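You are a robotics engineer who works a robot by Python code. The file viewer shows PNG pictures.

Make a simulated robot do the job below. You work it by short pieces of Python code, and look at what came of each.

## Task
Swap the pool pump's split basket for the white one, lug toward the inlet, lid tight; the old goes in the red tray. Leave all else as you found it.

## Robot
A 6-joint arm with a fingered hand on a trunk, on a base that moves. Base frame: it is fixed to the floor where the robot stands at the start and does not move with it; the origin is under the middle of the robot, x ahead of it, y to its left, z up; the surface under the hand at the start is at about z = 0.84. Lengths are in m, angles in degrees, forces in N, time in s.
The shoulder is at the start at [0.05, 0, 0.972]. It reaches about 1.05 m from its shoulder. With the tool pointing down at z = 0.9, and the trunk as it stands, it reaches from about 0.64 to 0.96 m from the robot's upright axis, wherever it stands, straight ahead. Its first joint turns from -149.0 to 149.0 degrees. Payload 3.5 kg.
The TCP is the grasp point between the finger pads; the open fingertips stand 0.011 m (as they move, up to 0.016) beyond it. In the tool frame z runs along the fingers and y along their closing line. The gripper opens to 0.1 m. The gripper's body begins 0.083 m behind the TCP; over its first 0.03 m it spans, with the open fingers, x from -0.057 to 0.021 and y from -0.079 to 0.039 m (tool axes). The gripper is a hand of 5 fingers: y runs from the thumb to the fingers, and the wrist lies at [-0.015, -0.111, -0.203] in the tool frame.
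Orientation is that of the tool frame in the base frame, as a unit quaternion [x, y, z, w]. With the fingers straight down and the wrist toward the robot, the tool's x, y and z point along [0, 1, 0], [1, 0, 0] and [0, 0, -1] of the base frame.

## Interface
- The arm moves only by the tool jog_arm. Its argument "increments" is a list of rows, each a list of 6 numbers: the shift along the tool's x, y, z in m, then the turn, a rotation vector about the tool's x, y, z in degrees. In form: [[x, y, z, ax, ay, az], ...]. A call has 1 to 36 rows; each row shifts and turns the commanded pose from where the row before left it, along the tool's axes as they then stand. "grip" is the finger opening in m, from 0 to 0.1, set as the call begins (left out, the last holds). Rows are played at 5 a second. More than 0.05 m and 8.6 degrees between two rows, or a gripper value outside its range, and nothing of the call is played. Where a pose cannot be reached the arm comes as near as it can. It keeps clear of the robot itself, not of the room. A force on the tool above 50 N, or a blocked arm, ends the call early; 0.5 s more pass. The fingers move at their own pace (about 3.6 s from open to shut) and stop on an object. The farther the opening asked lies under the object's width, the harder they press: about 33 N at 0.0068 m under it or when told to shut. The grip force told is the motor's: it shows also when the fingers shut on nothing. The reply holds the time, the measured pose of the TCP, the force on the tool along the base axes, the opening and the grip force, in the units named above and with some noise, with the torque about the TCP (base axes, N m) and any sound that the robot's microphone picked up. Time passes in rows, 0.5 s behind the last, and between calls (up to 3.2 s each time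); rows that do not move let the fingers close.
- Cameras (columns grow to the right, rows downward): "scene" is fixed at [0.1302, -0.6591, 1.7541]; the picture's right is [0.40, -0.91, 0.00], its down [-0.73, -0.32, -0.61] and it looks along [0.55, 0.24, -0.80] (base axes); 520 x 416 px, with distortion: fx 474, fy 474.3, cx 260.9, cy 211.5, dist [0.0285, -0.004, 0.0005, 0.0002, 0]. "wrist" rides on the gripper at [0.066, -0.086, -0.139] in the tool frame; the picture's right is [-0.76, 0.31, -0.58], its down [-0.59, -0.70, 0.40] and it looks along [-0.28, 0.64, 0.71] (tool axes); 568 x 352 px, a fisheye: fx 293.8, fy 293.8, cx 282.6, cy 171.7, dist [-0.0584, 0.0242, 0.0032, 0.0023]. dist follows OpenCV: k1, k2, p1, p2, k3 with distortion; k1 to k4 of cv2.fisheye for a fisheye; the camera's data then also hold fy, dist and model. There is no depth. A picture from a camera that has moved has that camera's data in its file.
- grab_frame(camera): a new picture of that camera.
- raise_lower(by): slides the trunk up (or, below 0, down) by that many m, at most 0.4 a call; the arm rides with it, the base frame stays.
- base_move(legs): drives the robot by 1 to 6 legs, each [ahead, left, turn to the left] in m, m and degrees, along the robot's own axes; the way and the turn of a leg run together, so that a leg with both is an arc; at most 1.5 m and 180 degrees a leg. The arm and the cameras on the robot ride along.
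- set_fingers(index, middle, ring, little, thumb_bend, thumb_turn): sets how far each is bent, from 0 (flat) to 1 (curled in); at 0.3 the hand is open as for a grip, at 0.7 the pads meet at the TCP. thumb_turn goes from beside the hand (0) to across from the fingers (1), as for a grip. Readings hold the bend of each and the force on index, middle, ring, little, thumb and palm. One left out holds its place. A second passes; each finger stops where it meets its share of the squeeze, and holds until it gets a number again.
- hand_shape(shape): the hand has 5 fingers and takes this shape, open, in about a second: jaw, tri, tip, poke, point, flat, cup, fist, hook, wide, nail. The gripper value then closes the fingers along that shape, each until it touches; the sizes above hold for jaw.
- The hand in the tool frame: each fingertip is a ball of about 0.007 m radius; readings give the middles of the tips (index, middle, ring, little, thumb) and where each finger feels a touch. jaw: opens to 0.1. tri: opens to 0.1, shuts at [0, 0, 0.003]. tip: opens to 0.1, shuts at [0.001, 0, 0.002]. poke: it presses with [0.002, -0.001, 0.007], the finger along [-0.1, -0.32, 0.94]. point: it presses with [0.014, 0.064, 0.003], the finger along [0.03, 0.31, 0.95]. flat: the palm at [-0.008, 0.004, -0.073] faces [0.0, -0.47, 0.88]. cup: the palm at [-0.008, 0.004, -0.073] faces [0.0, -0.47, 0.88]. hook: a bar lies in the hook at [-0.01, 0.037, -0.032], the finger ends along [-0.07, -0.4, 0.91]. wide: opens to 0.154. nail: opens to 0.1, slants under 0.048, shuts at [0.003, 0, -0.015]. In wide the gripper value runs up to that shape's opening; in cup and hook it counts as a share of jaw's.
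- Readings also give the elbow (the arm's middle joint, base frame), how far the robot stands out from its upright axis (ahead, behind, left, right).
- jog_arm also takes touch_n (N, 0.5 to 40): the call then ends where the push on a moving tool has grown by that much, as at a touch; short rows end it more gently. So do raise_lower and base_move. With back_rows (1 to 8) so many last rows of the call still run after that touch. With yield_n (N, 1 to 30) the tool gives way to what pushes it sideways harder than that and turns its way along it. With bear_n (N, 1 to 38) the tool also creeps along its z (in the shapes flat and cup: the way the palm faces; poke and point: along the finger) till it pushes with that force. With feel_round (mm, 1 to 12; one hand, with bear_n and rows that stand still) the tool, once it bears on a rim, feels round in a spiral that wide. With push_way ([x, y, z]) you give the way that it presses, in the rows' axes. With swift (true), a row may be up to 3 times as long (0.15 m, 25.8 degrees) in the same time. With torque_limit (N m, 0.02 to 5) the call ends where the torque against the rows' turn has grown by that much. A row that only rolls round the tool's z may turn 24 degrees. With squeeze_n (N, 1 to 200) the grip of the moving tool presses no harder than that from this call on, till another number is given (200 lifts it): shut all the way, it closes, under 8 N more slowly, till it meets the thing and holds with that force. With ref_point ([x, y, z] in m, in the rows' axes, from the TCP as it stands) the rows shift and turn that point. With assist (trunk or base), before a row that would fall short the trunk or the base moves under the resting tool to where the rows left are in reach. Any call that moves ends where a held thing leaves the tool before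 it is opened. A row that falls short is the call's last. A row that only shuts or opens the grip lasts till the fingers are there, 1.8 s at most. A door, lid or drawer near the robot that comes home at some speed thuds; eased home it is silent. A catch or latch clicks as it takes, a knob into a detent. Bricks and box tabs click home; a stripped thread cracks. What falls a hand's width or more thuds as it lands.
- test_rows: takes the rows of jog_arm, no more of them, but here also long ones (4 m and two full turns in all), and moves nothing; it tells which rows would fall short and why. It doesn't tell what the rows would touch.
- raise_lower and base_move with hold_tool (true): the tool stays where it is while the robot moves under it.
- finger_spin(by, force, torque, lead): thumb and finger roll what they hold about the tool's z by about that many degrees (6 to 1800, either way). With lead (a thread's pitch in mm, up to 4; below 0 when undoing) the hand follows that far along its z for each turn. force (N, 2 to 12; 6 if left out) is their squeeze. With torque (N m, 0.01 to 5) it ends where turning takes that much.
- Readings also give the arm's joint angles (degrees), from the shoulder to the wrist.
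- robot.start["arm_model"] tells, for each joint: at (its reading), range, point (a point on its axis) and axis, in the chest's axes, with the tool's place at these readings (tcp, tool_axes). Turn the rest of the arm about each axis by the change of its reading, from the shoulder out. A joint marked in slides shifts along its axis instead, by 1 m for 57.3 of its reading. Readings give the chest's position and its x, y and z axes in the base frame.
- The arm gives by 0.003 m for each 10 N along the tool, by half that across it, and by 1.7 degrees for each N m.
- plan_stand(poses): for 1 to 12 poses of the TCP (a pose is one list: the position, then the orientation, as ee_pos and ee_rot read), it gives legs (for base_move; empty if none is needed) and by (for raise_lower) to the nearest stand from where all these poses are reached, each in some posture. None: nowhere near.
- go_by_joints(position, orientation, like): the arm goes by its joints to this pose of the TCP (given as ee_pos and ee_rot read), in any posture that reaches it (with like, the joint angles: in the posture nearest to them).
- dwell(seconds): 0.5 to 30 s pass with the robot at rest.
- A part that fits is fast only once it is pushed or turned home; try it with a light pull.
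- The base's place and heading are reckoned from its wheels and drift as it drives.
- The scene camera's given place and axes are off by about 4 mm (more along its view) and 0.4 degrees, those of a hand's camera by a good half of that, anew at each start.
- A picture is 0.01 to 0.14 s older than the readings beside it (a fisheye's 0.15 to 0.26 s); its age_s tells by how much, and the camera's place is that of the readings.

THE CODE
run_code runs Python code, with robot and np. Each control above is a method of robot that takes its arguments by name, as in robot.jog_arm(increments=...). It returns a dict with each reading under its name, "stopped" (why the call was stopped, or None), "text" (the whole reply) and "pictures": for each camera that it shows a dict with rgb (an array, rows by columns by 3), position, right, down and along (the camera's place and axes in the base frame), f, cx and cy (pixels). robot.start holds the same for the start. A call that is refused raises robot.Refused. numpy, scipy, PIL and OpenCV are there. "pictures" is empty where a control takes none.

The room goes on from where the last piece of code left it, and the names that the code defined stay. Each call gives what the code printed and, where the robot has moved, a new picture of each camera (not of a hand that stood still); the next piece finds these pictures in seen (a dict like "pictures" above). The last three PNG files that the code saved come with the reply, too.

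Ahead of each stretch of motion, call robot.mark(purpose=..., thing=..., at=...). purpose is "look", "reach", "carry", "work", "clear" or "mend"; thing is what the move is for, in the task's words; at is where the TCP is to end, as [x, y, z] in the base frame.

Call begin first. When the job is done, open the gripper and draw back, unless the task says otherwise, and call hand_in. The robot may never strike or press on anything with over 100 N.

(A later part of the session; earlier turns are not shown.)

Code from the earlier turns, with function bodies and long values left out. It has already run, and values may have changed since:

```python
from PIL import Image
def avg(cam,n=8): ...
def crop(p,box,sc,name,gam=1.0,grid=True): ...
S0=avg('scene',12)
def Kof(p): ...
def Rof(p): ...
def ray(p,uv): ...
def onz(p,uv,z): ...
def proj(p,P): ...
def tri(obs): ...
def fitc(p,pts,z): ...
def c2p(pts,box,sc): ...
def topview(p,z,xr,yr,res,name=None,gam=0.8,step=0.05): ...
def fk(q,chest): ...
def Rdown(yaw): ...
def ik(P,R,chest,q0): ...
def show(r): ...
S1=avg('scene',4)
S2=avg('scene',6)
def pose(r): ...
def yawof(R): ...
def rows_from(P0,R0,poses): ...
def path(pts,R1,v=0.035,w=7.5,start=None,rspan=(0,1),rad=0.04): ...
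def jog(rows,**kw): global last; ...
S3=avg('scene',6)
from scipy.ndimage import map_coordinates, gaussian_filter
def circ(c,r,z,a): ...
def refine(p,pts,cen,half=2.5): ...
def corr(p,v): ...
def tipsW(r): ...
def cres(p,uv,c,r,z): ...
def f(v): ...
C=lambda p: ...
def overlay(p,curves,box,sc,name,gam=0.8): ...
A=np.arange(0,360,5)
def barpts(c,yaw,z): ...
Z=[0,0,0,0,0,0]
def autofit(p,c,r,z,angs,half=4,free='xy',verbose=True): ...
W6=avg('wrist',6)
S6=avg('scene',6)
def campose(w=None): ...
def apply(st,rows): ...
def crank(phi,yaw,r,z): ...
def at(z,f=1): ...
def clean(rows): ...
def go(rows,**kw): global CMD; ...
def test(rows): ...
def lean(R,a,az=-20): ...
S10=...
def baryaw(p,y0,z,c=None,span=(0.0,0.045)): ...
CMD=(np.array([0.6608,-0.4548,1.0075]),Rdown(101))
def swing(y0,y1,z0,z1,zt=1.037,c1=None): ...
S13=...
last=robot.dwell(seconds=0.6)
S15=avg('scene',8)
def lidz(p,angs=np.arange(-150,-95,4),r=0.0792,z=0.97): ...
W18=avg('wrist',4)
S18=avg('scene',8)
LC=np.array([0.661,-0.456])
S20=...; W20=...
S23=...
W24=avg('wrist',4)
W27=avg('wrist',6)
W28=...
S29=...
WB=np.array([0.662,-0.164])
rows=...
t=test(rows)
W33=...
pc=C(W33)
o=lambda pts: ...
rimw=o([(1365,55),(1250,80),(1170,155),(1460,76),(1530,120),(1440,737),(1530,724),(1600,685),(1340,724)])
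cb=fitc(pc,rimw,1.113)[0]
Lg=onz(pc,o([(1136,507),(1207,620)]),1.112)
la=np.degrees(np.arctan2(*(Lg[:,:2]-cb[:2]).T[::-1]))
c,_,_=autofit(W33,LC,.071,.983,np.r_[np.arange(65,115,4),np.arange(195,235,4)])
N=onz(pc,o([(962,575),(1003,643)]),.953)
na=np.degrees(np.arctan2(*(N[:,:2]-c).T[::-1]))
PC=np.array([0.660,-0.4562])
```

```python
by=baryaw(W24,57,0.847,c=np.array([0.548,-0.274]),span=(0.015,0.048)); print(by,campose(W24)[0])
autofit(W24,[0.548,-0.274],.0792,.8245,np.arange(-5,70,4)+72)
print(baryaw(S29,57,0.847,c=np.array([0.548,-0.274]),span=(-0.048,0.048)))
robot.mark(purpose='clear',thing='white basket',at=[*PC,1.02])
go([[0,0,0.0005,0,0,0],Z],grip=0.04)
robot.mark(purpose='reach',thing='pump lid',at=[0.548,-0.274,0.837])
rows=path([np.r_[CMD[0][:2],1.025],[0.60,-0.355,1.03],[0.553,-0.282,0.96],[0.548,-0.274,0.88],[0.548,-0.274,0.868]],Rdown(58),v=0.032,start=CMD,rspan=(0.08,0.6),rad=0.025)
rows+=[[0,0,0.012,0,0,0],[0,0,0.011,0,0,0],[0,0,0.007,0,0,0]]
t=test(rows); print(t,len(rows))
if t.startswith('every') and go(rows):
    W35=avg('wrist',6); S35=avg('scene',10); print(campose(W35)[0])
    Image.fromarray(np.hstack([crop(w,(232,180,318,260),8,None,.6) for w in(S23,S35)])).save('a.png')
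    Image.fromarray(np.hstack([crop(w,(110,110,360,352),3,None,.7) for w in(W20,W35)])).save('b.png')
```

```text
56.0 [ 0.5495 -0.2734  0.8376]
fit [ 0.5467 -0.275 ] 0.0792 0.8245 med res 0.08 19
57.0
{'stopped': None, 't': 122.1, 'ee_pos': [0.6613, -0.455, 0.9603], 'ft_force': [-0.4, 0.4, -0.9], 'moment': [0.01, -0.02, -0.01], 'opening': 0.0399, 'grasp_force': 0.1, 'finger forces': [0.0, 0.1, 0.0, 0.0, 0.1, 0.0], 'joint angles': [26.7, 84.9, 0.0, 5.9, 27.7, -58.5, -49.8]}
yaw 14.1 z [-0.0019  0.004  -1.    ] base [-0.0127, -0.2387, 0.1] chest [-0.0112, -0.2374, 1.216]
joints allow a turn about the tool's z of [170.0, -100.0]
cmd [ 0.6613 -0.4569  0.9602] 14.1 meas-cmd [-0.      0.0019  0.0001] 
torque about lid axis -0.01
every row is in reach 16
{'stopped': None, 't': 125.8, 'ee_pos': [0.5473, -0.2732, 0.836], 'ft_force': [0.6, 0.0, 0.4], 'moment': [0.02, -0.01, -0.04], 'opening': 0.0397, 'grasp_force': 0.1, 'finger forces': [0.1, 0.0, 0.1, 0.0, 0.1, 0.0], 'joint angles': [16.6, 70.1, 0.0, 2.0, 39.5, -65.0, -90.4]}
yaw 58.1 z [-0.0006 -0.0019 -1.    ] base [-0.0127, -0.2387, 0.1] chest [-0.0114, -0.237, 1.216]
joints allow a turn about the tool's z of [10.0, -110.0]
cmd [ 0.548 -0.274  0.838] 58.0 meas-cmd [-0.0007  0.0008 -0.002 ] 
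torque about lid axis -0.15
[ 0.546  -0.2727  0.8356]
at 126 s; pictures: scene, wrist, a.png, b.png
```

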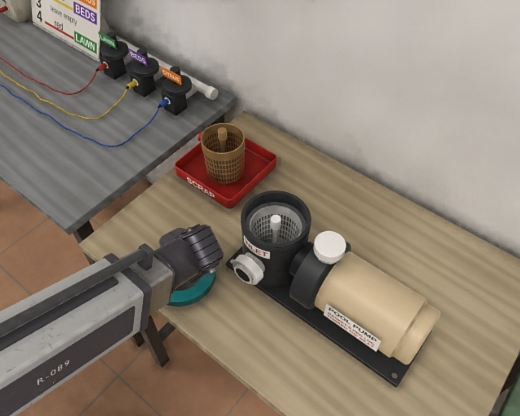

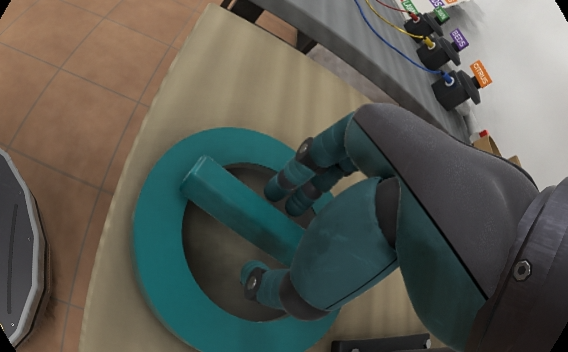

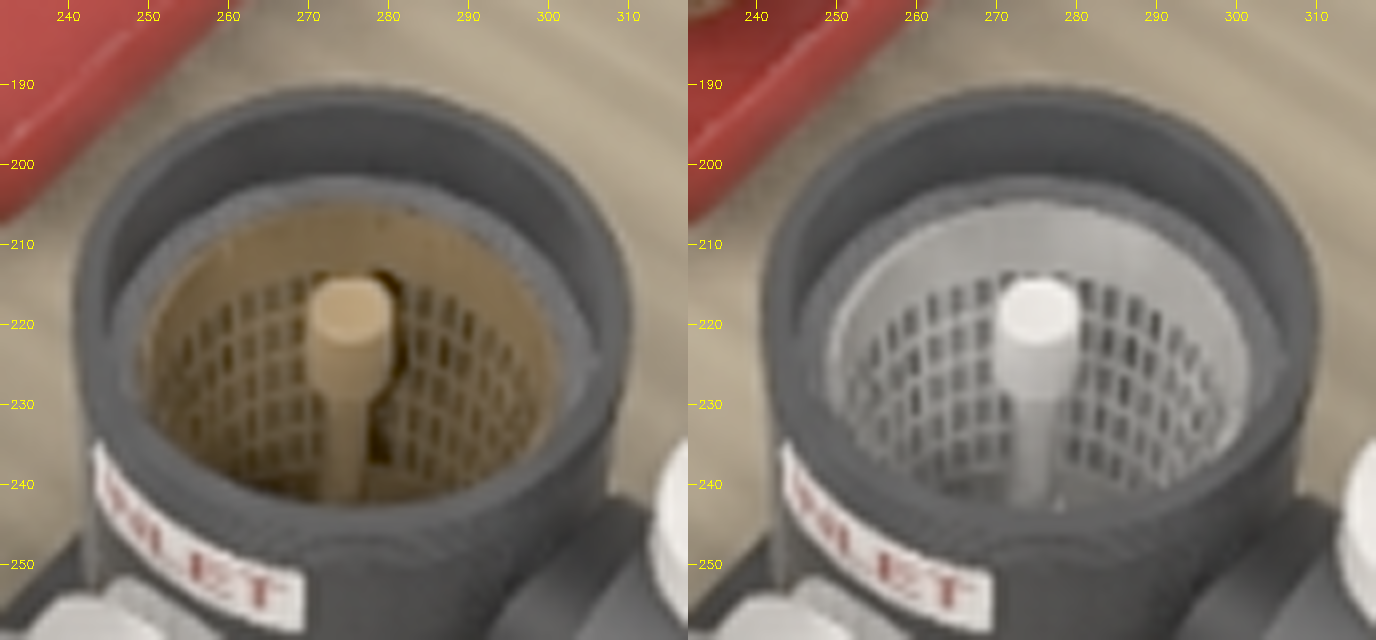

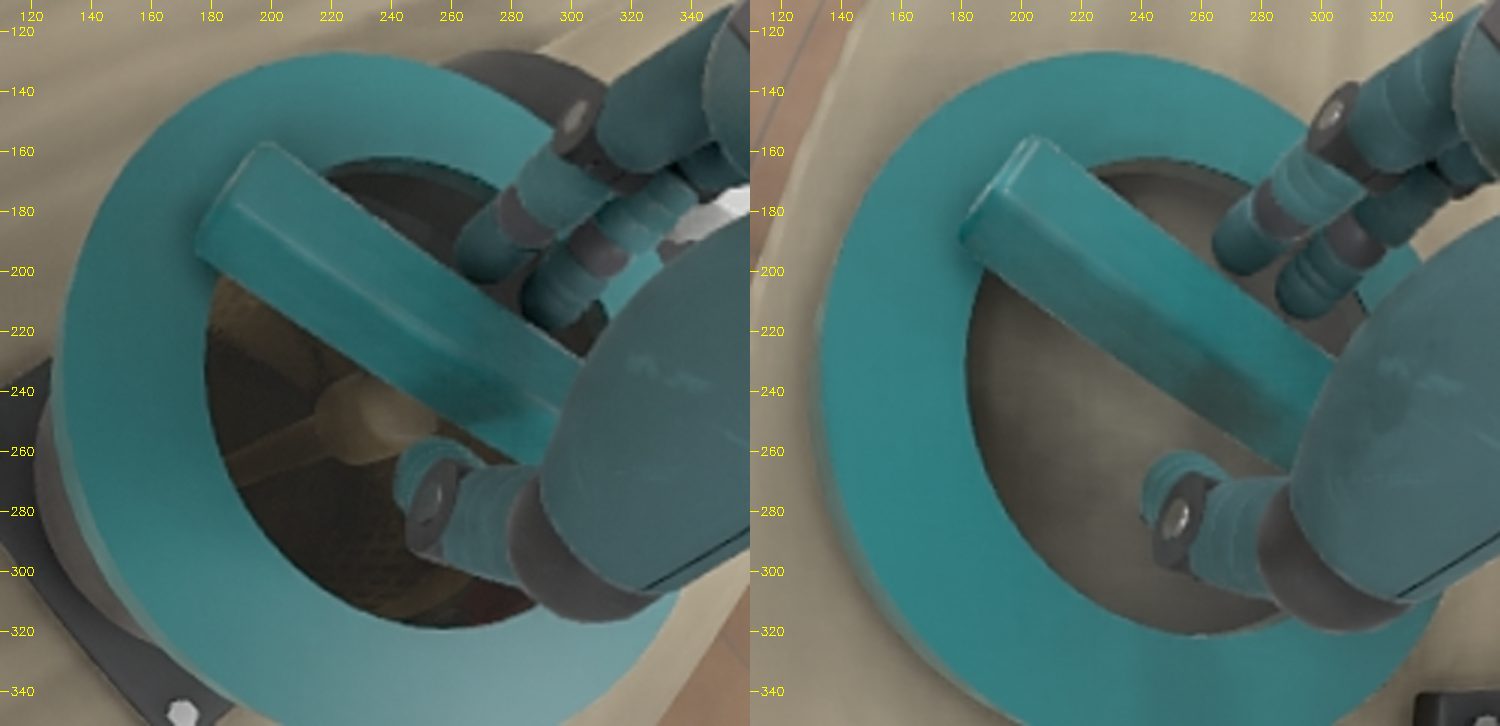

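```python
go([[-0.002,0,0,0,0,1]]+[Z]*8,grip=0.0,squeeze_n=14)
if last['grasp_force']>7:
    robot.mark(purpose='carry',thing='pump lid',at=[*LC,1.012])
    rows=path([[0.549,-0.276,0.95],[0.562,-0.29,1.05],[0.645,-0.43,1.052],np.r_[LC,1.045],np.r_[LC,1.028]],Rdown(30),v=0.03,start=CMD,rspan=(0.5,0.93))
    t=test(rows); print(t,len(rows))
    if t.startswith('every') and go(rows):
        W36=avg('wrist',6); S36=avg('scene',8); print(campose(W36)[0],last['fingertips'],baryaw(W36,30,1.037,span=(0.015,0.048)))
        overlay(W36,[circ(LC,.0792,1.015,A),circ(LC,.0524,1.015,A),circ(LC,.011,.977,A[::4])],(100,100,400,352),4,'a.png',0.6)
        overlay(S36,[circ(LC,.0792,1.015,A),circ(LC,.0792,.9933,A)],(220,175,330,295),8,'b.png')
```

```text
{'stopped': None, 't': 128.1, 'ee_pos': [0.5492, -0.2741, 0.8363], 'ft_force': [0.5, 0.1, 0.5], 'moment': [0.04, -0.02, 0.03], 'opening': 0.0142, 'grasp_force': 13.8, 'finger forces': [4.3, 7.3, 0.0, 0.0, 11.3, 0.0], 'joint angles': [16.6, 70.0, 0.0, 1.9, 39.6, -64.3, -89.7]}
yaw 57.1 z [ 0.0008 -0.0044 -1.    ] base [-0.0127, -0.2387, 0.1] chest [-0.0113, -0.237, 1.216]
mean force [-0.31, -0.09, 0.27]
touch [[0.0076, 0.0092, 0.0039], [-0.0097, 0.0079, 0.0036], None, None, [0.0001, -0.007, 0.0022]]
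joints allow a turn about the tool's z of [10.0, -110.0]
cmd [ 0.5497 -0.2751  0.838 ] 57.0 meas-cmd [-0.0005  0.001  -0.0017] 
torque about lid axis 0.10
every row is in reach 15
{'stopped': None, 't': 131.5, 'ee_pos': [0.6592, -0.4536, 1.0263], 'ft_force': [0.0, -0.2, -1.7], 'moment': [0.0, -0.02, 0.0], 'opening': 0.0135, 'grasp_force': 14.2, 'finger forces': [4.7, 7.1, 0.0, 0.0, 12.0, 0.0], 'joint angles': [28.2, 91.3, 0.0, 7.2, 32.3, -72.9, -63.1]}
yaw 30.4 z [-0.001  -0.0017 -1.    ] base [-0.0127, -0.2387, 0.1] chest [-0.011, -0.2375, 1.216]
touch [[0.008, 0.0091, 0.0027], [-0.0107, 0.0084, 0.0026], None, None, [0.0003, -0.0078, 0.0023]]
joints allow a turn about the tool's z of [170.0, -70.0]
cmd [ 0.661 -0.456  1.028] 30.0 meas-cmd [-0.0018  0.0024 -0.0017] 
torque about lid axis 0.00
[ 0.6575 -0.454   1.0256] [[0.0077, 0.0143, 0.0031], [-0.0102, 0.0121, 0.0034], [-0.0227, -0.0189, -0.0549], [-0.0314, -0.0171, -0.0625], [0.0005, -0.0124, 0.0014]] 27.5
at 132 s; pictures: scene, wrist, a.png, b.png
```

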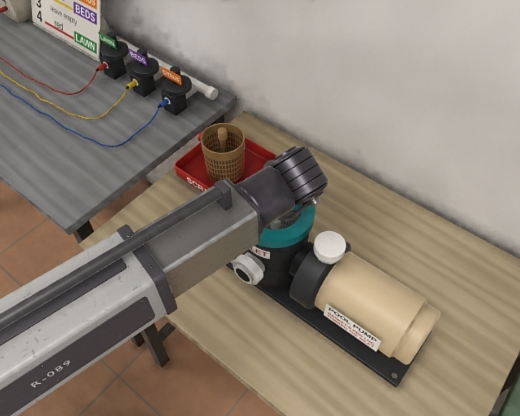

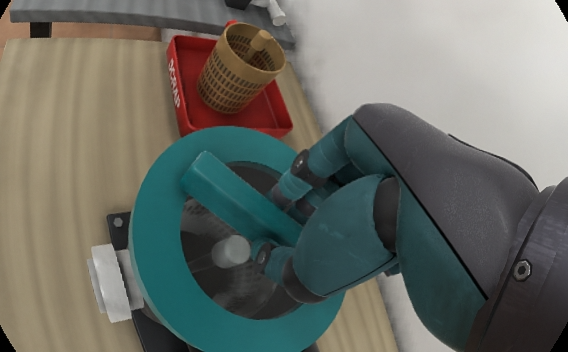

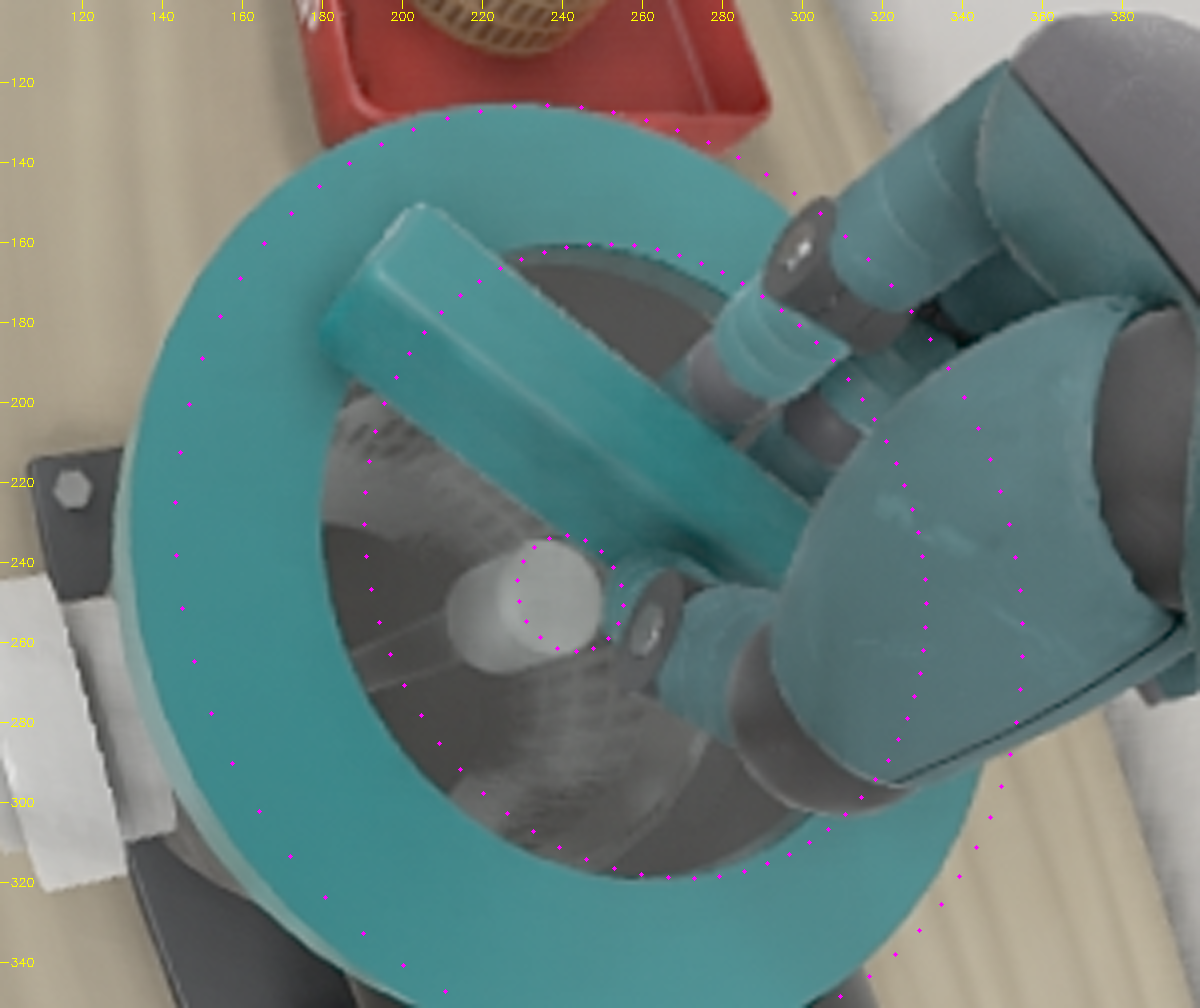

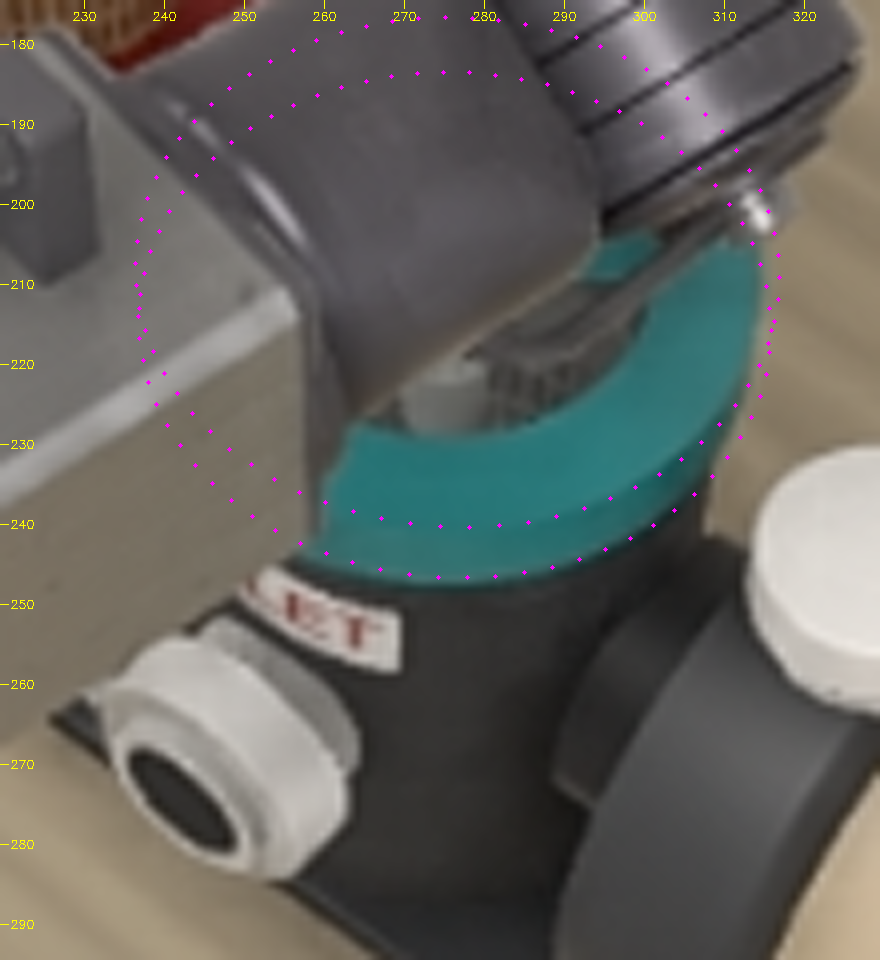

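```python
SC=LC+[0.002,-0.0027]
ps=[(np.r_[SC,z],Rdown(30)) for z in (1.026,1.022,1.018,1.014,1.010,1.006,1.002)]
go(rows_from(*CMD,ps),touch_n=4)
W37=avg('wrist',6); S37=avg('scene',8); print(campose(W37)[0],last['fingertips'],baryaw(W37,30,1.022,span=(0.015,0.048)))
print(lidz(S37,np.arange(-175,-135,3),z=.978))
Image.fromarray(np.hstack([crop(w,(245,195,325,265),8,None,.7) for w in(S18,S37)])).save('a.png')
Image.fromarray(np.hstack([crop(w,(90,110,360,352),3,None,.7) for w in(W18,W37)])).save('b.png')
```

```text
{'stopped': "stopped in row 7: the force on the tool changed by as much as was asked; the commanded pose now lies on the row's line, as far along as the tool got", 't': 133.4, 'ee_pos': [0.6614, -0.4567, 1.0112], 'ft_force': [-0.6, 2.4, -1.8], 'moment': [0.03, 0.06, -0.02], 'opening': 0.0126, 'grasp_force': 14.0, 'finger forces': [5.3, 7.2, 0.1, 0.0, 11.4, 0.1], 'joint angles': [28.3, 89.9, 0.0, 7.3, 32.6, -71.7, -64.0]}
yaw 30.4 z [ 0.0007 -0.0027 -1.    ] base [-0.0127, -0.2387, 0.1] chest [-0.011, -0.2371, 1.2159]
touch [[0.0074, 0.0092, 0.0027], [-0.0101, 0.0072, 0.0036], None, None, [0.0003, -0.0072, 0.0033]]
joints allow a turn about the tool's z of [170.0, -80.0]
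stopped in row 7 the force on the tool changed by as much as was asked; the commanded pose now lies on the row's line, as far along as the tool got
cmd [ 0.6609 -0.4567  1.0108] 30.4 meas-cmd [ 0.0005 -0.      0.0004] SHORT
torque about lid axis -0.02
[ 0.6604 -0.4567  1.0104] [[0.0077, 0.0143, 0.0031], [-0.0096, 0.0128, 0.0028], [-0.0227, -0.0189, -0.0549], [-0.0314, -0.0171, -0.0625], [0.0, -0.0129, 0.0038]] 25.5
0.9766030555394722
at 133 s; pictures: scene, wrist, a.png, b.png
```

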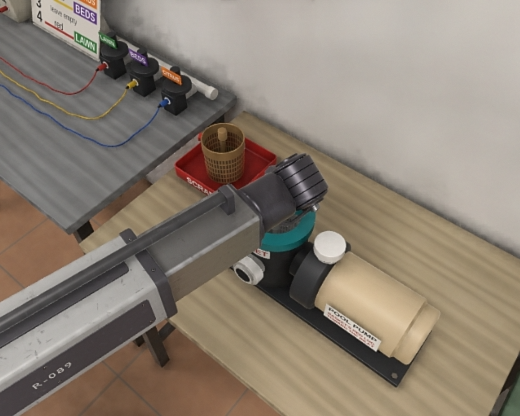

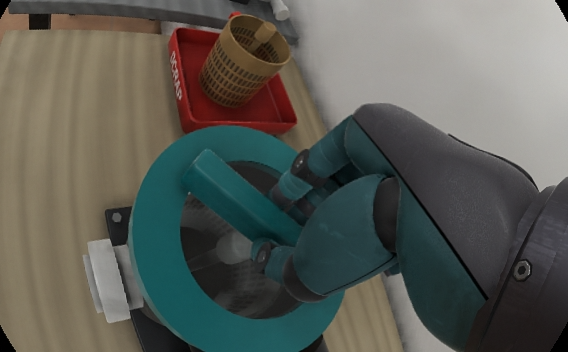

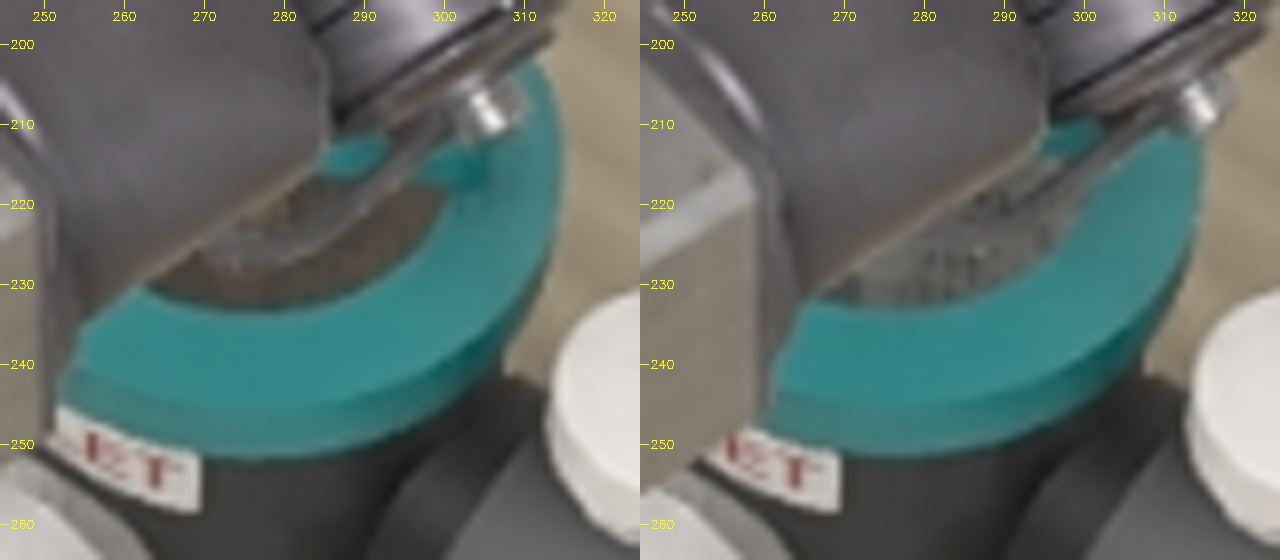

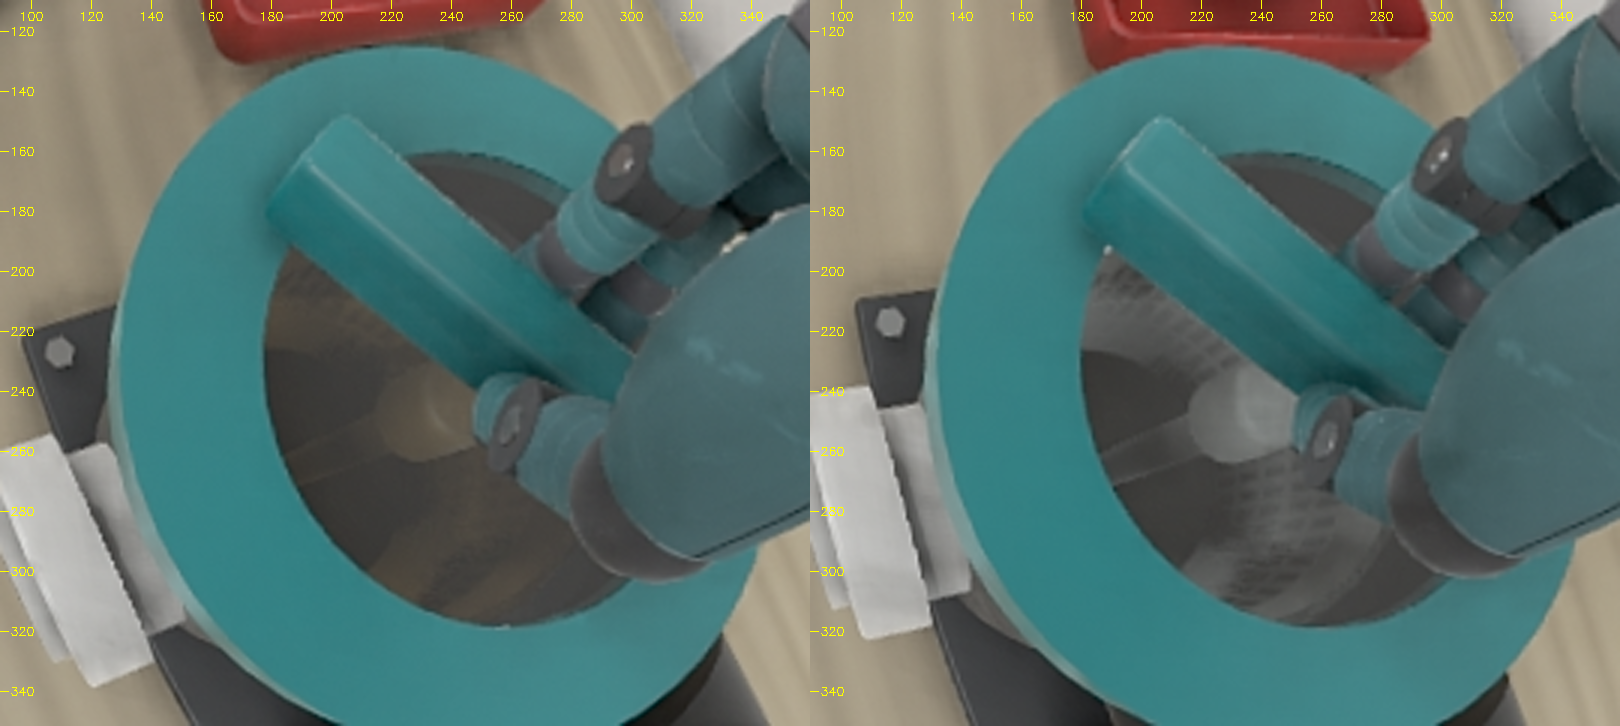

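```python
def screw(y0,y1,dz,step=13,c=None):
    p=CMD[0].copy()
    if c is not None: p[:2]=c
    n=int(np.ceil((y0-12-(y1+6))/step))
    ps=[(p+[0,0,dz*.5],Rdown(y0-4)),(p+[0,0,dz],Rdown(y0-12))]+[(p+[0,0,dz],Rdown(y)) for y in np.linspace(y0-12,y1+6,n+1)[1:]]+[(p+[0,0,dz],Rdown(y1))]
    return rows_from(*CMD,ps)
def state(y):
    global Wn,Sn
    Wn=avg('wrist',4); Sn=avg('scene',8); z=lidz(Sn,np.arange(-175,-135,3),z=.972); b=baryaw(Wn,y,z+0.044,span=(0.015,0.048))
    print('lid rise %.4f'%(z-0.96834),'bar',b); return b,z
robot.mark(purpose='work',thing='pump lid',at=[*LC,1.008])
rows=screw(30,-140,-0.003,step=11,c=[0.661,-0.4562]); t=test(rows); print(t)
if t.startswith('every'):
    go(rows,torque_limit=0.5,squeeze_n=22); b,z=state(-138)
    Image.fromarray(np.hstack([crop(w,(228,178,325,265),8,None,.7) for w in(S13,Sn)])).save('a.png')
```

```text
every row is in reach
{'stopped': None, 't': 137.1, 'ee_pos': [0.6614, -0.4559, 1.0089], 'ft_force': [-4.5, 4.7, -2.2], 'moment': [0.0, -0.01, 0.14], 'opening': 0.0107, 'grasp_force': 22.5, 'finger forces': [6.8, 14.2, 0.0, 0.0, 21.2, 0.1], 'joint angles': [11.0, 89.6, 0.0, 13.4, -30.6, -112.2, 123.4]}
yaw -140.3 z [-0.0016 -0.0081 -1.    ] base [-0.0127, -0.2387, 0.1] chest [-0.0113, -0.2365, 1.2142]
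touch [[0.0071, 0.0071, 0.0029], [-0.0082, 0.0086, 0.0041], None, None, [-0.0001, -0.0074, 0.0034]]
joints allow a turn about the tool's z of [0.0, -250.0]
cmd [ 0.661  -0.4562  1.0078] -140.0 meas-cmd [0.0004 0.0003 0.0011] 
torque about lid axis 0.14
lid rise 0.0071 bar -152.0
at 137 s; pictures: scene, wrist, a.png
```

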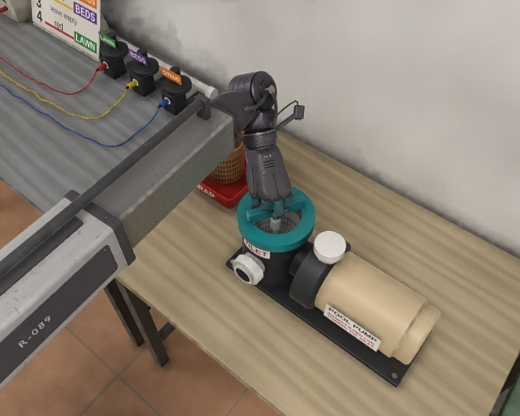

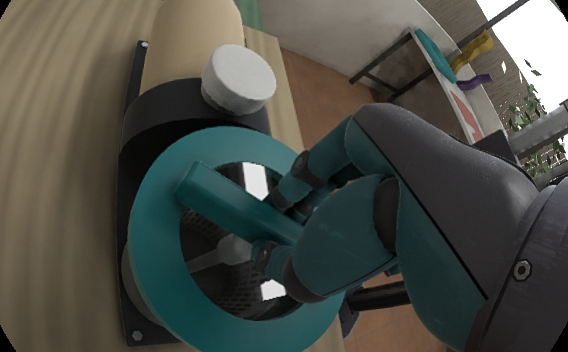

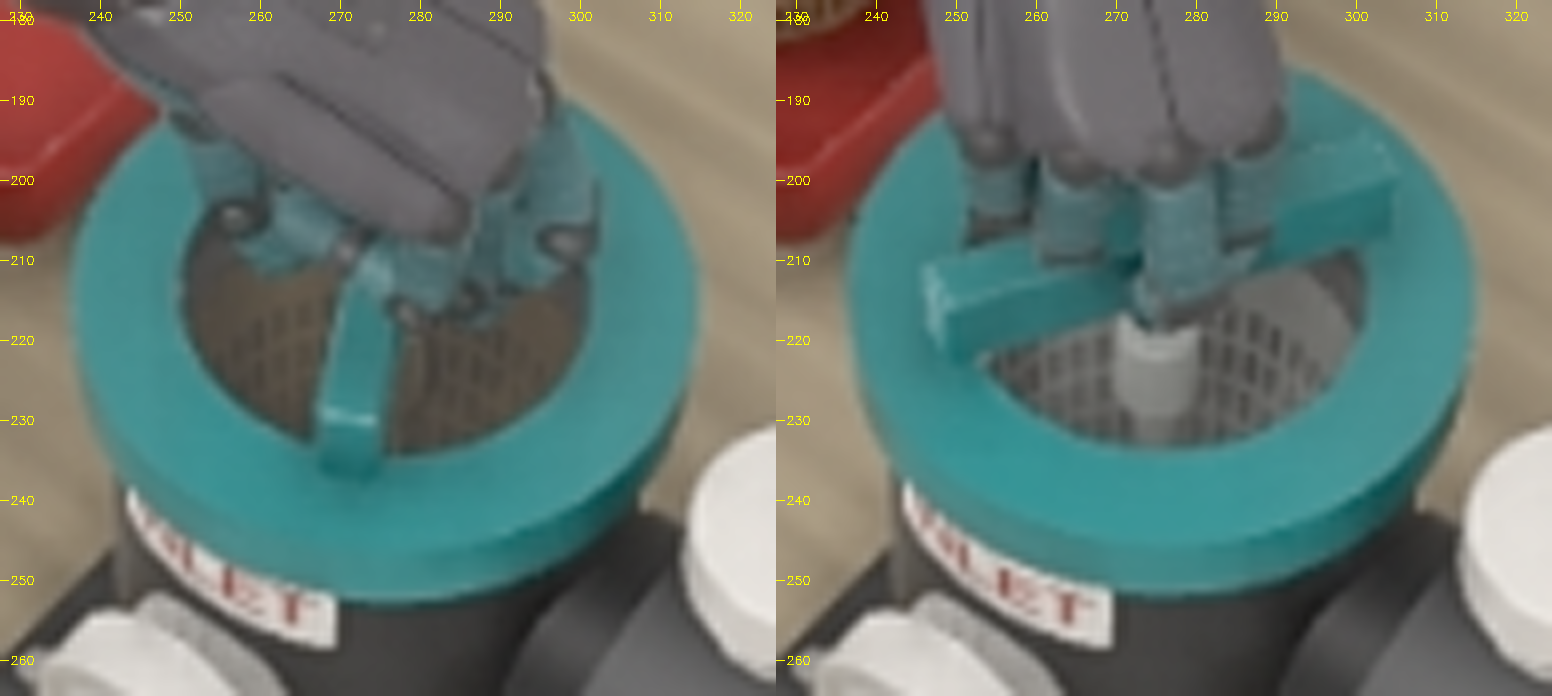

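```python
def state(y):
    global Wn,Sn
    Wn=avg('wrist',4); Sn=avg('scene',8); z=lidz(Sn,np.arange(-175,-135,3),z=.972)
    b=baryaw(Sn,y+180,z+0.044,span=(-0.052,0.052))-180
    print('lid rise %.4f'%(z-0.96834),'bar',b); return b,z
b,z=state(-133)
def restroke(b,z):
    zg=z+0.0345
    rows=swing(yawof(CMD[1]),b+180,CMD[0][2],zg,zt=zg+0.03); t=test(rows); print(t)
    if not t.startswith('every'): return False
    robot.mark(purpose='reach',thing='pump lid',at=[*LC,zg])
    if not go(rows,grip=0.032): return False
    robot.mark(purpose='work',thing='pump lid',at=[*LC,zg-0.002])
    go([Z],grip=0.0)
    return go(screw(b+180,-141,-0.002,step=12),torque_limit=0.5)
if abs(b+133)<6 and restroke(b,z): b,z=state(-134)
```

```text
lid rise 0.0071 bar -134.5
every row is in reach
{'stopped': None, 't': 142.7, 'ee_pos': [0.6626, -0.4569, 1.0113], 'ft_force': [0.0, 0.2, 0.2], 'moment': [0.04, -0.01, 0.01], 'opening': 0.0341, 'grasp_force': 0.1, 'finger forces': [0.0, 0.0, 0.0, 0.1, 0.0, 0.0], 'joint angles': [29.2, 89.7, 0.0, 9.0, 36.4, -80.6, -77.6]}
yaw 45.3 z [ 0.0023  0.0055 -1.    ] base [-0.0127, -0.2387, 0.1] chest [-0.012, -0.2369, 1.2145]
joints allow a turn about the tool's z of [190.0, -60.0]
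cmd [ 0.661  -0.456   1.0099] 45.5 meas-cmd [ 0.0016 -0.0009  0.0014] 
torque about lid axis 0.01
{'stopped': None, 't': 145.2, 'ee_pos': [0.6623, -0.4565, 1.0114], 'ft_force': [-0.8, 0.6, -0.1], 'moment': [0.04, -0.01, -0.02], 'opening': 0.0122, 'grasp_force': 21.6, 'finger forces': [9.7, 9.8, 0.1, 0.0, 19.4, 0.0], 'joint angles': [29.2, 89.7, 0.0, 9.0, 36.4, -80.6, -77.6]}
yaw 45.2 z [ 0.003   0.0074 -1.    ] base [-0.0127, -0.2387, 0.1] chest [-0.0121, -0.2368, 1.2145]
mean force [-0.09, 0.34, 0.18]
touch [[0.0099, 0.0088, 0.0041], [-0.0085, 0.0069, 0.0032], None, None, [-0.0001, -0.0079, 0.0016]]
joints allow a turn about the tool's z of [190.0, -60.0]
cmd [ 0.661  -0.456   1.0099] 45.5 meas-cmd [ 0.0013 -0.0005  0.0015] 
torque about lid axis -0.02
{'stopped': None, 't': 149.2, 'ee_pos': [0.6627, -0.4565, 1.0081], 'ft_force': [-0.9, -3.0, 0.6], 'moment': [-0.04, -0.03, 0.1], 'opening': 0.0105, 'grasp_force': 22.0, 'finger forces': [9.7, 12.4, 0.0, 0.0, 19.7, 0.0], 'joint angles': [11.1, 89.6, 0.0, 13.4, -30.0, -112.4, 124.4]}
yaw -141.4 z [ 0.0045 -0.0044 -1.    ] base [-0.0127, -0.2387, 0.1] chest [-0.0119, -0.2368, 1.2145]
touch [[0.0067, 0.0071, 0.0027], [-0.0108, 0.0077, 0.0031], None, None, [-0.0006, -0.0079, 0.0023]]
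joints allow a turn about the tool's z of [0.0, -250.0]
cmd [ 0.661  -0.456   1.0079] -141.0 meas-cmd [ 0.0017 -0.0005  0.0002] 
torque about lid axis 0.09
lid rise 0.0050 bar -136.5
at 149 s; pictures: scene, wrist
```

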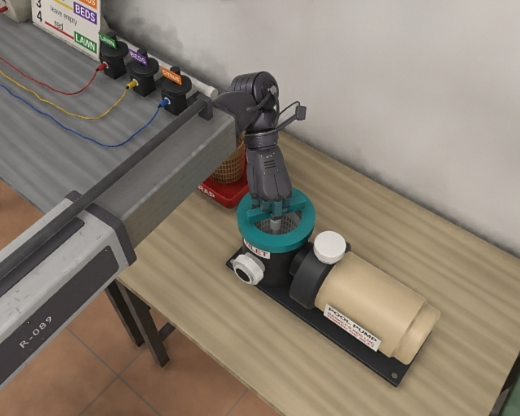

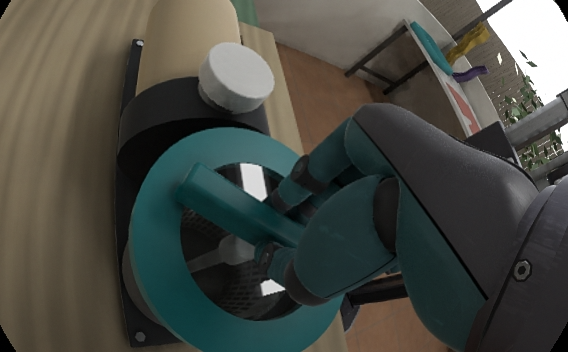

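```python
if restroke(b,z):
    b,z=state(-135)
    if abs(b+135)<6 and 0.0022<z-0.96834<0.0038 and restroke(b,z): b,z=state(-135)
```

```text
every row is in reach
{'stopped': None, 't': 154.2, 'ee_pos': [0.6636, -0.4564, 1.0068], 'ft_force': [0.8, -0.1, 0.1], 'moment': [0.01, 0.0, -0.02], 'opening': 0.0323, 'grasp_force': 0.0, 'finger forces': [0.0, 0.0, 0.0, 0.0, 0.0, 0.0], 'joint angles': [29.0, 89.5, 0.0, 8.8, 35.8, -79.0, -75.8]}
yaw 43.1 z [ 0.0008  0.0018 -1.    ] base [-0.0127, -0.2387, 0.1] chest [-0.012, -0.2369, 1.2145]
joints allow a turn about the tool's z of [190.0, -60.0]
cmd [ 0.661  -0.456   1.0078] 43.5 meas-cmd [ 0.0026 -0.0004 -0.001 ] 
torque about lid axis -0.02
{'stopped': None, 't': 156.1, 'ee_pos': [0.6613, -0.4565, 1.0066], 'ft_force': [-2.5, 2.6, 0.0], 'moment': [-0.01, -0.01, 0.1], 'opening': 0.0124, 'grasp_force': 21.8, 'finger forces': [8.1, 11.5, 0.0, 0.0, 20.2, 0.0], 'joint angles': [29.0, 89.5, 0.0, 8.7, 35.9, -79.1, -75.9]}
yaw 43.2 z [-0.001   0.0026 -1.    ] base [-0.0127, -0.2387, 0.1] chest [-0.0123, -0.2367, 1.2145]
mean force [-0.2, -0.21, 0.23]
touch [[0.0089, 0.0076, 0.0031], [-0.012, 0.0091, 0.003], None, None, [-0.0008, -0.0077, 0.0022]]
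joints allow a turn about the tool's z of [190.0, -60.0]
cmd [ 0.661  -0.456   1.0078] 43.5 meas-cmd [ 0.0003 -0.0005 -0.0012] 
torque about lid axis 0.10
{'stopped': None, 't': 159.8, 'ee_pos': [0.6628, -0.4576, 1.0069], 'ft_force': [-0.6, -2.2, -0.7], 'moment': [-0.03, -0.03, 0.1], 'opening': 0.0115, 'grasp_force': 22.0, 'finger forces': [6.2, 15.8, 0.0, 0.0, 20.0, 0.0], 'joint angles': [11.2, 89.4, 0.0, 13.5, -30.1, -112.2, 124.1]}
yaw -141.2 z [ 0.0009 -0.0027 -1.    ] base [-0.0127, -0.2388, 0.1] chest [-0.0118, -0.2369, 1.2145]
touch [[0.0076, 0.007, 0.0027], [-0.0138, 0.0088, 0.0038], None, None, [-0.0027, -0.0088, 0.0027]]
joints allow a turn about the tool's z of [0.0, -250.0]
cmd [ 0.661  -0.456   1.0058] -141.0 meas-cmd [ 0.0018 -0.0016  0.0011] 
torque about lid axis 0.10
lid rise 0.0030 bar -134.0
every row is in reach
{'stopped': None, 't': 164.6, 'ee_pos': [0.6617, -0.4574, 1.007], 'ft_force': [-0.7, -0.8, 0.7], 'moment': [-0.03, 0.02, -0.03], 'opening': 0.032, 'grasp_force': 0.1, 'finger forces': [0.0, 0.1, 0.1, 0.1, 0.0, 0.0], 'joint angles': [29.1, 89.5, 0.0, 9.0, 36.0, -80.5, -77.9]}
yaw 45.5 z [ 0.0018 -0.0008 -1.    ] base [-0.0127, -0.2387, 0.1] chest [-0.012, -0.2369, 1.2145]
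joints allow a turn about the tool's z of [190.0, -60.0]
cmd [ 0.661  -0.456   1.0059] 46.0 meas-cmd [ 0.0007 -0.0014  0.0011] 
torque about lid axis -0.03
{'stopped': None, 't': 166.3, 'ee_pos': [0.6617, -0.4574, 1.0076], 'ft_force': [-1.0, 2.4, 0.6], 'moment': [0.04, 0.0, 0.1], 'opening': 0.0125, 'grasp_force': 22.3, 'finger forces': [8.6, 12.3, 0.0, 0.1, 20.3, 0.0], 'joint angles': [29.1, 89.5, 0.0, 9.0, 36.1, -80.5, -78.0]}
yaw 45.7 z [-0.0019  0.0008 -1.    ] base [-0.0127, -0.2387, 0.1] chest [-0.0122, -0.2365, 1.2145]
mean force [0.0, 0.41, 0.12]
touch [[0.0082, 0.008, 0.0032], [-0.0137, 0.0084, 0.0045], None, None, [-0.0016, -0.0083, 0.0021]]
joints allow a turn about the tool's z of [190.0, -60.0]
cmd [ 0.661  -0.456   1.0059] 46.0 meas-cmd [ 0.0007 -0.0014  0.0017] 
torque about lid axis 0.10
{'stopped': None, 't': 170.4, 'ee_pos': [0.661, -0.4573, 1.0041], 'ft_force': [-1.4, 0.9, 1.9], 'moment': [-0.01, 0.05, 0.26], 'opening': 0.0113, 'grasp_force': 22.4, 'finger forces': [6.0, 15.2, 0.1, 0.1, 20.2, 0.0], 'joint angles': [11.2, 89.4, 0.0, 13.3, -29.9, -111.9, 124.1]}
yaw -140.9 z [ 0.0081 -0.0016 -1.    ] base [-0.0127, -0.2387, 0.1] chest [-0.0121, -0.2366, 1.2145]
touch [[0.0069, 0.0063, 0.0027], [-0.0123, 0.0087, 0.0051], None, None, [-0.001, -0.0094, 0.0024]]
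joints allow a turn about the tool's z of [0.0, -250.0]
cmd [ 0.661  -0.456   1.0039] -141.0 meas-cmd [ 0.     -0.0013  0.0002] 
torque about lid axis 0.26
lid rise 0.0009 bar -133.5
at 170 s; pictures: scene, wrist
```

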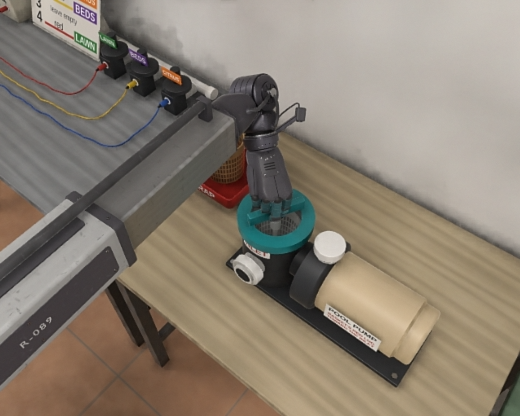

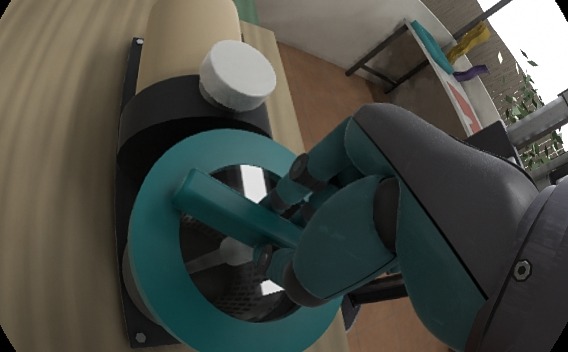

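```python
y1=b+180; rr=-0.040
c1=crank(y1,y1,rr,1.004)[0][:2]
rows=swing(yawof(CMD[1]),y1,CMD[0][2],1.0035,zt=1.035,c1=c1); t=test(rows); print(t)
robot.mark(purpose='reach',thing='pump lid',at=[*c1,1.0035])
if t.startswith('every') and go(rows,grip=0.032):
    robot.mark(purpose='work',thing='pump lid',at=crank(-20,-14,rr,1.003)[0].tolist())
    go([Z],grip=0.0,squeeze_n=200)
    ps=[crank(y-8*min(1,(y1-y)/30),y,rr,1.003) for y in np.linspace(y1,-12,9)[1:]]
    go(rows_from(*CMD,ps)+[Z,Z],touch_n=24)
    W40=avg('wrist',4); S40=avg('scene',8)
    print(lidz(S40,np.arange(-175,-135,3),z=.97)-0.96834,baryaw(S40,-8,1.012,span=(-0.052,-0.025)),baryaw(W40,-8,1.012,span=(-0.01,0.048)),last['fingertips'])
```

```text
every row is in reach
{'stopped': None, 't': 175.3, 'ee_pos': [0.6895, -0.4838, 1.0046], 'ft_force': [0.0, -0.3, 0.8], 'moment': [0.02, 0.0, 0.04], 'opening': 0.0324, 'grasp_force': 0.1, 'finger forces': [0.0, 0.0, 0.0, 0.0, 0.0, 0.0], 'joint angles': [30.1, 89.2, 0.0, 11.3, 36.6, -81.4, -79.5]}
yaw 46.3 z [ 0.0004  0.0063 -1.    ] base [-0.0127, -0.2387, 0.1] chest [-0.012, -0.237, 1.2145]
joints allow a turn about the tool's z of [190.0, -60.0]
cmd [ 0.69   -0.4835  1.0035] 46.5 meas-cmd [-0.0005 -0.0003  0.0011] 
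torque about lid axis 0.03
{'stopped': None, 't': 177.2, 'ee_pos': [0.6908, -0.4835, 1.0034], 'ft_force': [0.5, 1.3, -0.2], 'moment': [0.03, -0.06, 0.01], 'opening': 0.0074, 'grasp_force': 33.2, 'finger forces': [16.9, 17.3, 0.1, 0.0, 31.8, 0.1], 'joint angles': [30.1, 89.2, 0.0, 11.3, 36.7, -81.4, -79.5]}
yaw 46.4 z [ 0.0004  0.0063 -1.    ] base [-0.0127, -0.2387, 0.1] chest [-0.0118, -0.2367, 1.2145]
mean force [0.57, 1.33, 0.11]
touch [[0.0068, 0.0084, 0.0031], [-0.0081, 0.0083, 0.0036], None, None, [-0.0002, -0.0076, 0.0018]]
joints allow a turn about the tool's z of [190.0, -60.0]
cmd [ 0.69   -0.4835  1.0035] 46.5 meas-cmd [ 0.0008  0.     -0.0001] 
torque about lid axis 0.07
{'stopped': "stopped in row 7: the force on the tool changed by as much as was asked; the commanded pose now lies on the row's line, as far along as the tool got", 't': 179.3, 'ee_pos': [0.6745, -0.4909, 1.0032], 'ft_force': [9.1, 7.7, -0.8], 'moment': [0.04, -0.17, 0.13], 'opening': 0.0079, 'grasp_force': 33.1, 'finger forces': [20.6, 19.2, 0.0, 0.0, 27.5, 0.1], 'joint angles': [29.4, 88.9, 0.0, 7.0, 28.3, -61.5, -48.8]}
yaw 12.0 z [ 0.0216  0.0108 -0.9997] base [-0.0128, -0.2388, 0.1] chest [-0.0105, -0.2359, 1.2157]
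touch [[0.0057, 0.0107, 0.0044], [-0.0093, 0.0143, 0.005], None, None, [-0.0016, -0.004, 0.0017]]
joints allow a turn about the tool's z of [160.0, -90.0]
stopped in row 7 the force on the tool changed by as much as was asked; the commanded pose now lies on the row's line, as far along as the tool got
cmd [ 0.6741 -0.4914  1.003 ] 12.0 meas-cmd [0.0004 0.0005 0.0002] SHORT
torque about lid axis 0.55
0.00043850692965485827 -22.0 6.0 [[0.0069, 0.0135, 0.0043], [-0.0092, 0.0179, 0.0051], [-0.0232, -0.02, -0.0543], [-0.0321, -0.0172, -0.0627], [-0.003, -0.008, 0.0007]]
at 179 s; pictures: scene, wrist
```

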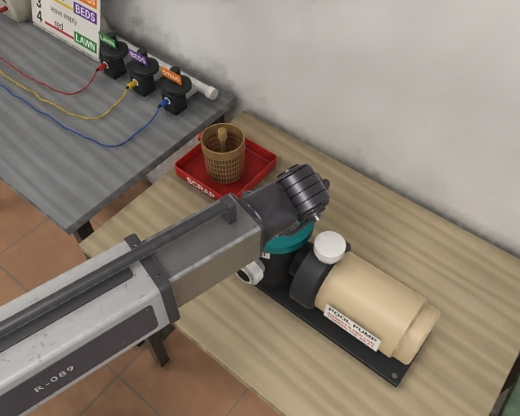

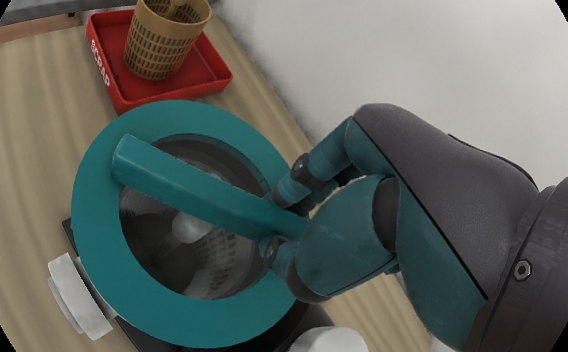

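```python
print(baryaw(W40,24,1.012,span=(-0.005,0.048)))
def teal(p):
    a=p['rgb']; return (a[...,1]+a[...,2])/2-a[...,0]
def edgez(p,r,z,angs,half=2.5):
    pc=C(p); out=[]
    for a in angs:
        t=np.arange(-half,half+.001,.05)/0.3*0.001
        P=circ(LC,r,z,[a])[0]+np.c_[0*t,0*t,t]; u=proj(pc,P)
        v=map_coordinates(teal(p),[u[:,1],u[:,0]],order=3)
        lo,hi=v[:12].mean(),v[-12:].mean(); f=(v-lo)/(hi-lo)
        out.append(t[-1]-f.mean()*(t[-1]-t[0]))
    return np.array(out)
for n,p,dz in (('S0',S0,0),('S1',S1,0),('S2',S2,0),('S3',S3,0),('S6',S6,0),('S10 117',S10,.0013),('S13 298',S13,.0033),('S15 474',S15,.0053),('S20 653',S20,.0073),('Sn',Sn,0),('S40',S40,0)):
    e=[]
    for r_,z_,an in ((.0792,.9683,np.arange(-165,-138,1.5)),(.0524,.99,np.arange(-150,-125,1.5)),(.0524,.99,np.arange(-205,-180,1.5))):
        e.append(1000*(np.median(edgez(p,r_,z_+dz,an)-edgez(S0,r_,z_,an))+dz))
    print(n,np.round(e,2))
Image.fromarray(np.hstack([crop(w,(245,225,315,265),8,None,.7) for w in(S6,Sn,S40)])).save('a.png')
Image.fromarray(np.hstack([crop(w,(30,90,300,352),3,None,.7) for w in(W6,W40)])).save('b.png')
```

```text
25.0
S0 [0. 0. 0.]
S1 [0.   0.   0.04]
S2 [0.01 0.03 0.02]
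S3 [ 0.   -0.   -0.05]
S6 [-0.   -0.09 -0.15]
S10 117 [1.3  1.12 1.21]
S13 298 [3.37 3.14 3.37]
S15 474 [5.57 5.23 1.36]
S20 653 [7.47 7.17 7.52]
Sn [ 0.2   0.11 -0.03]
S40 [-0.   -3.19 -1.01]
at 179 s; pictures: a.png, b.png
```

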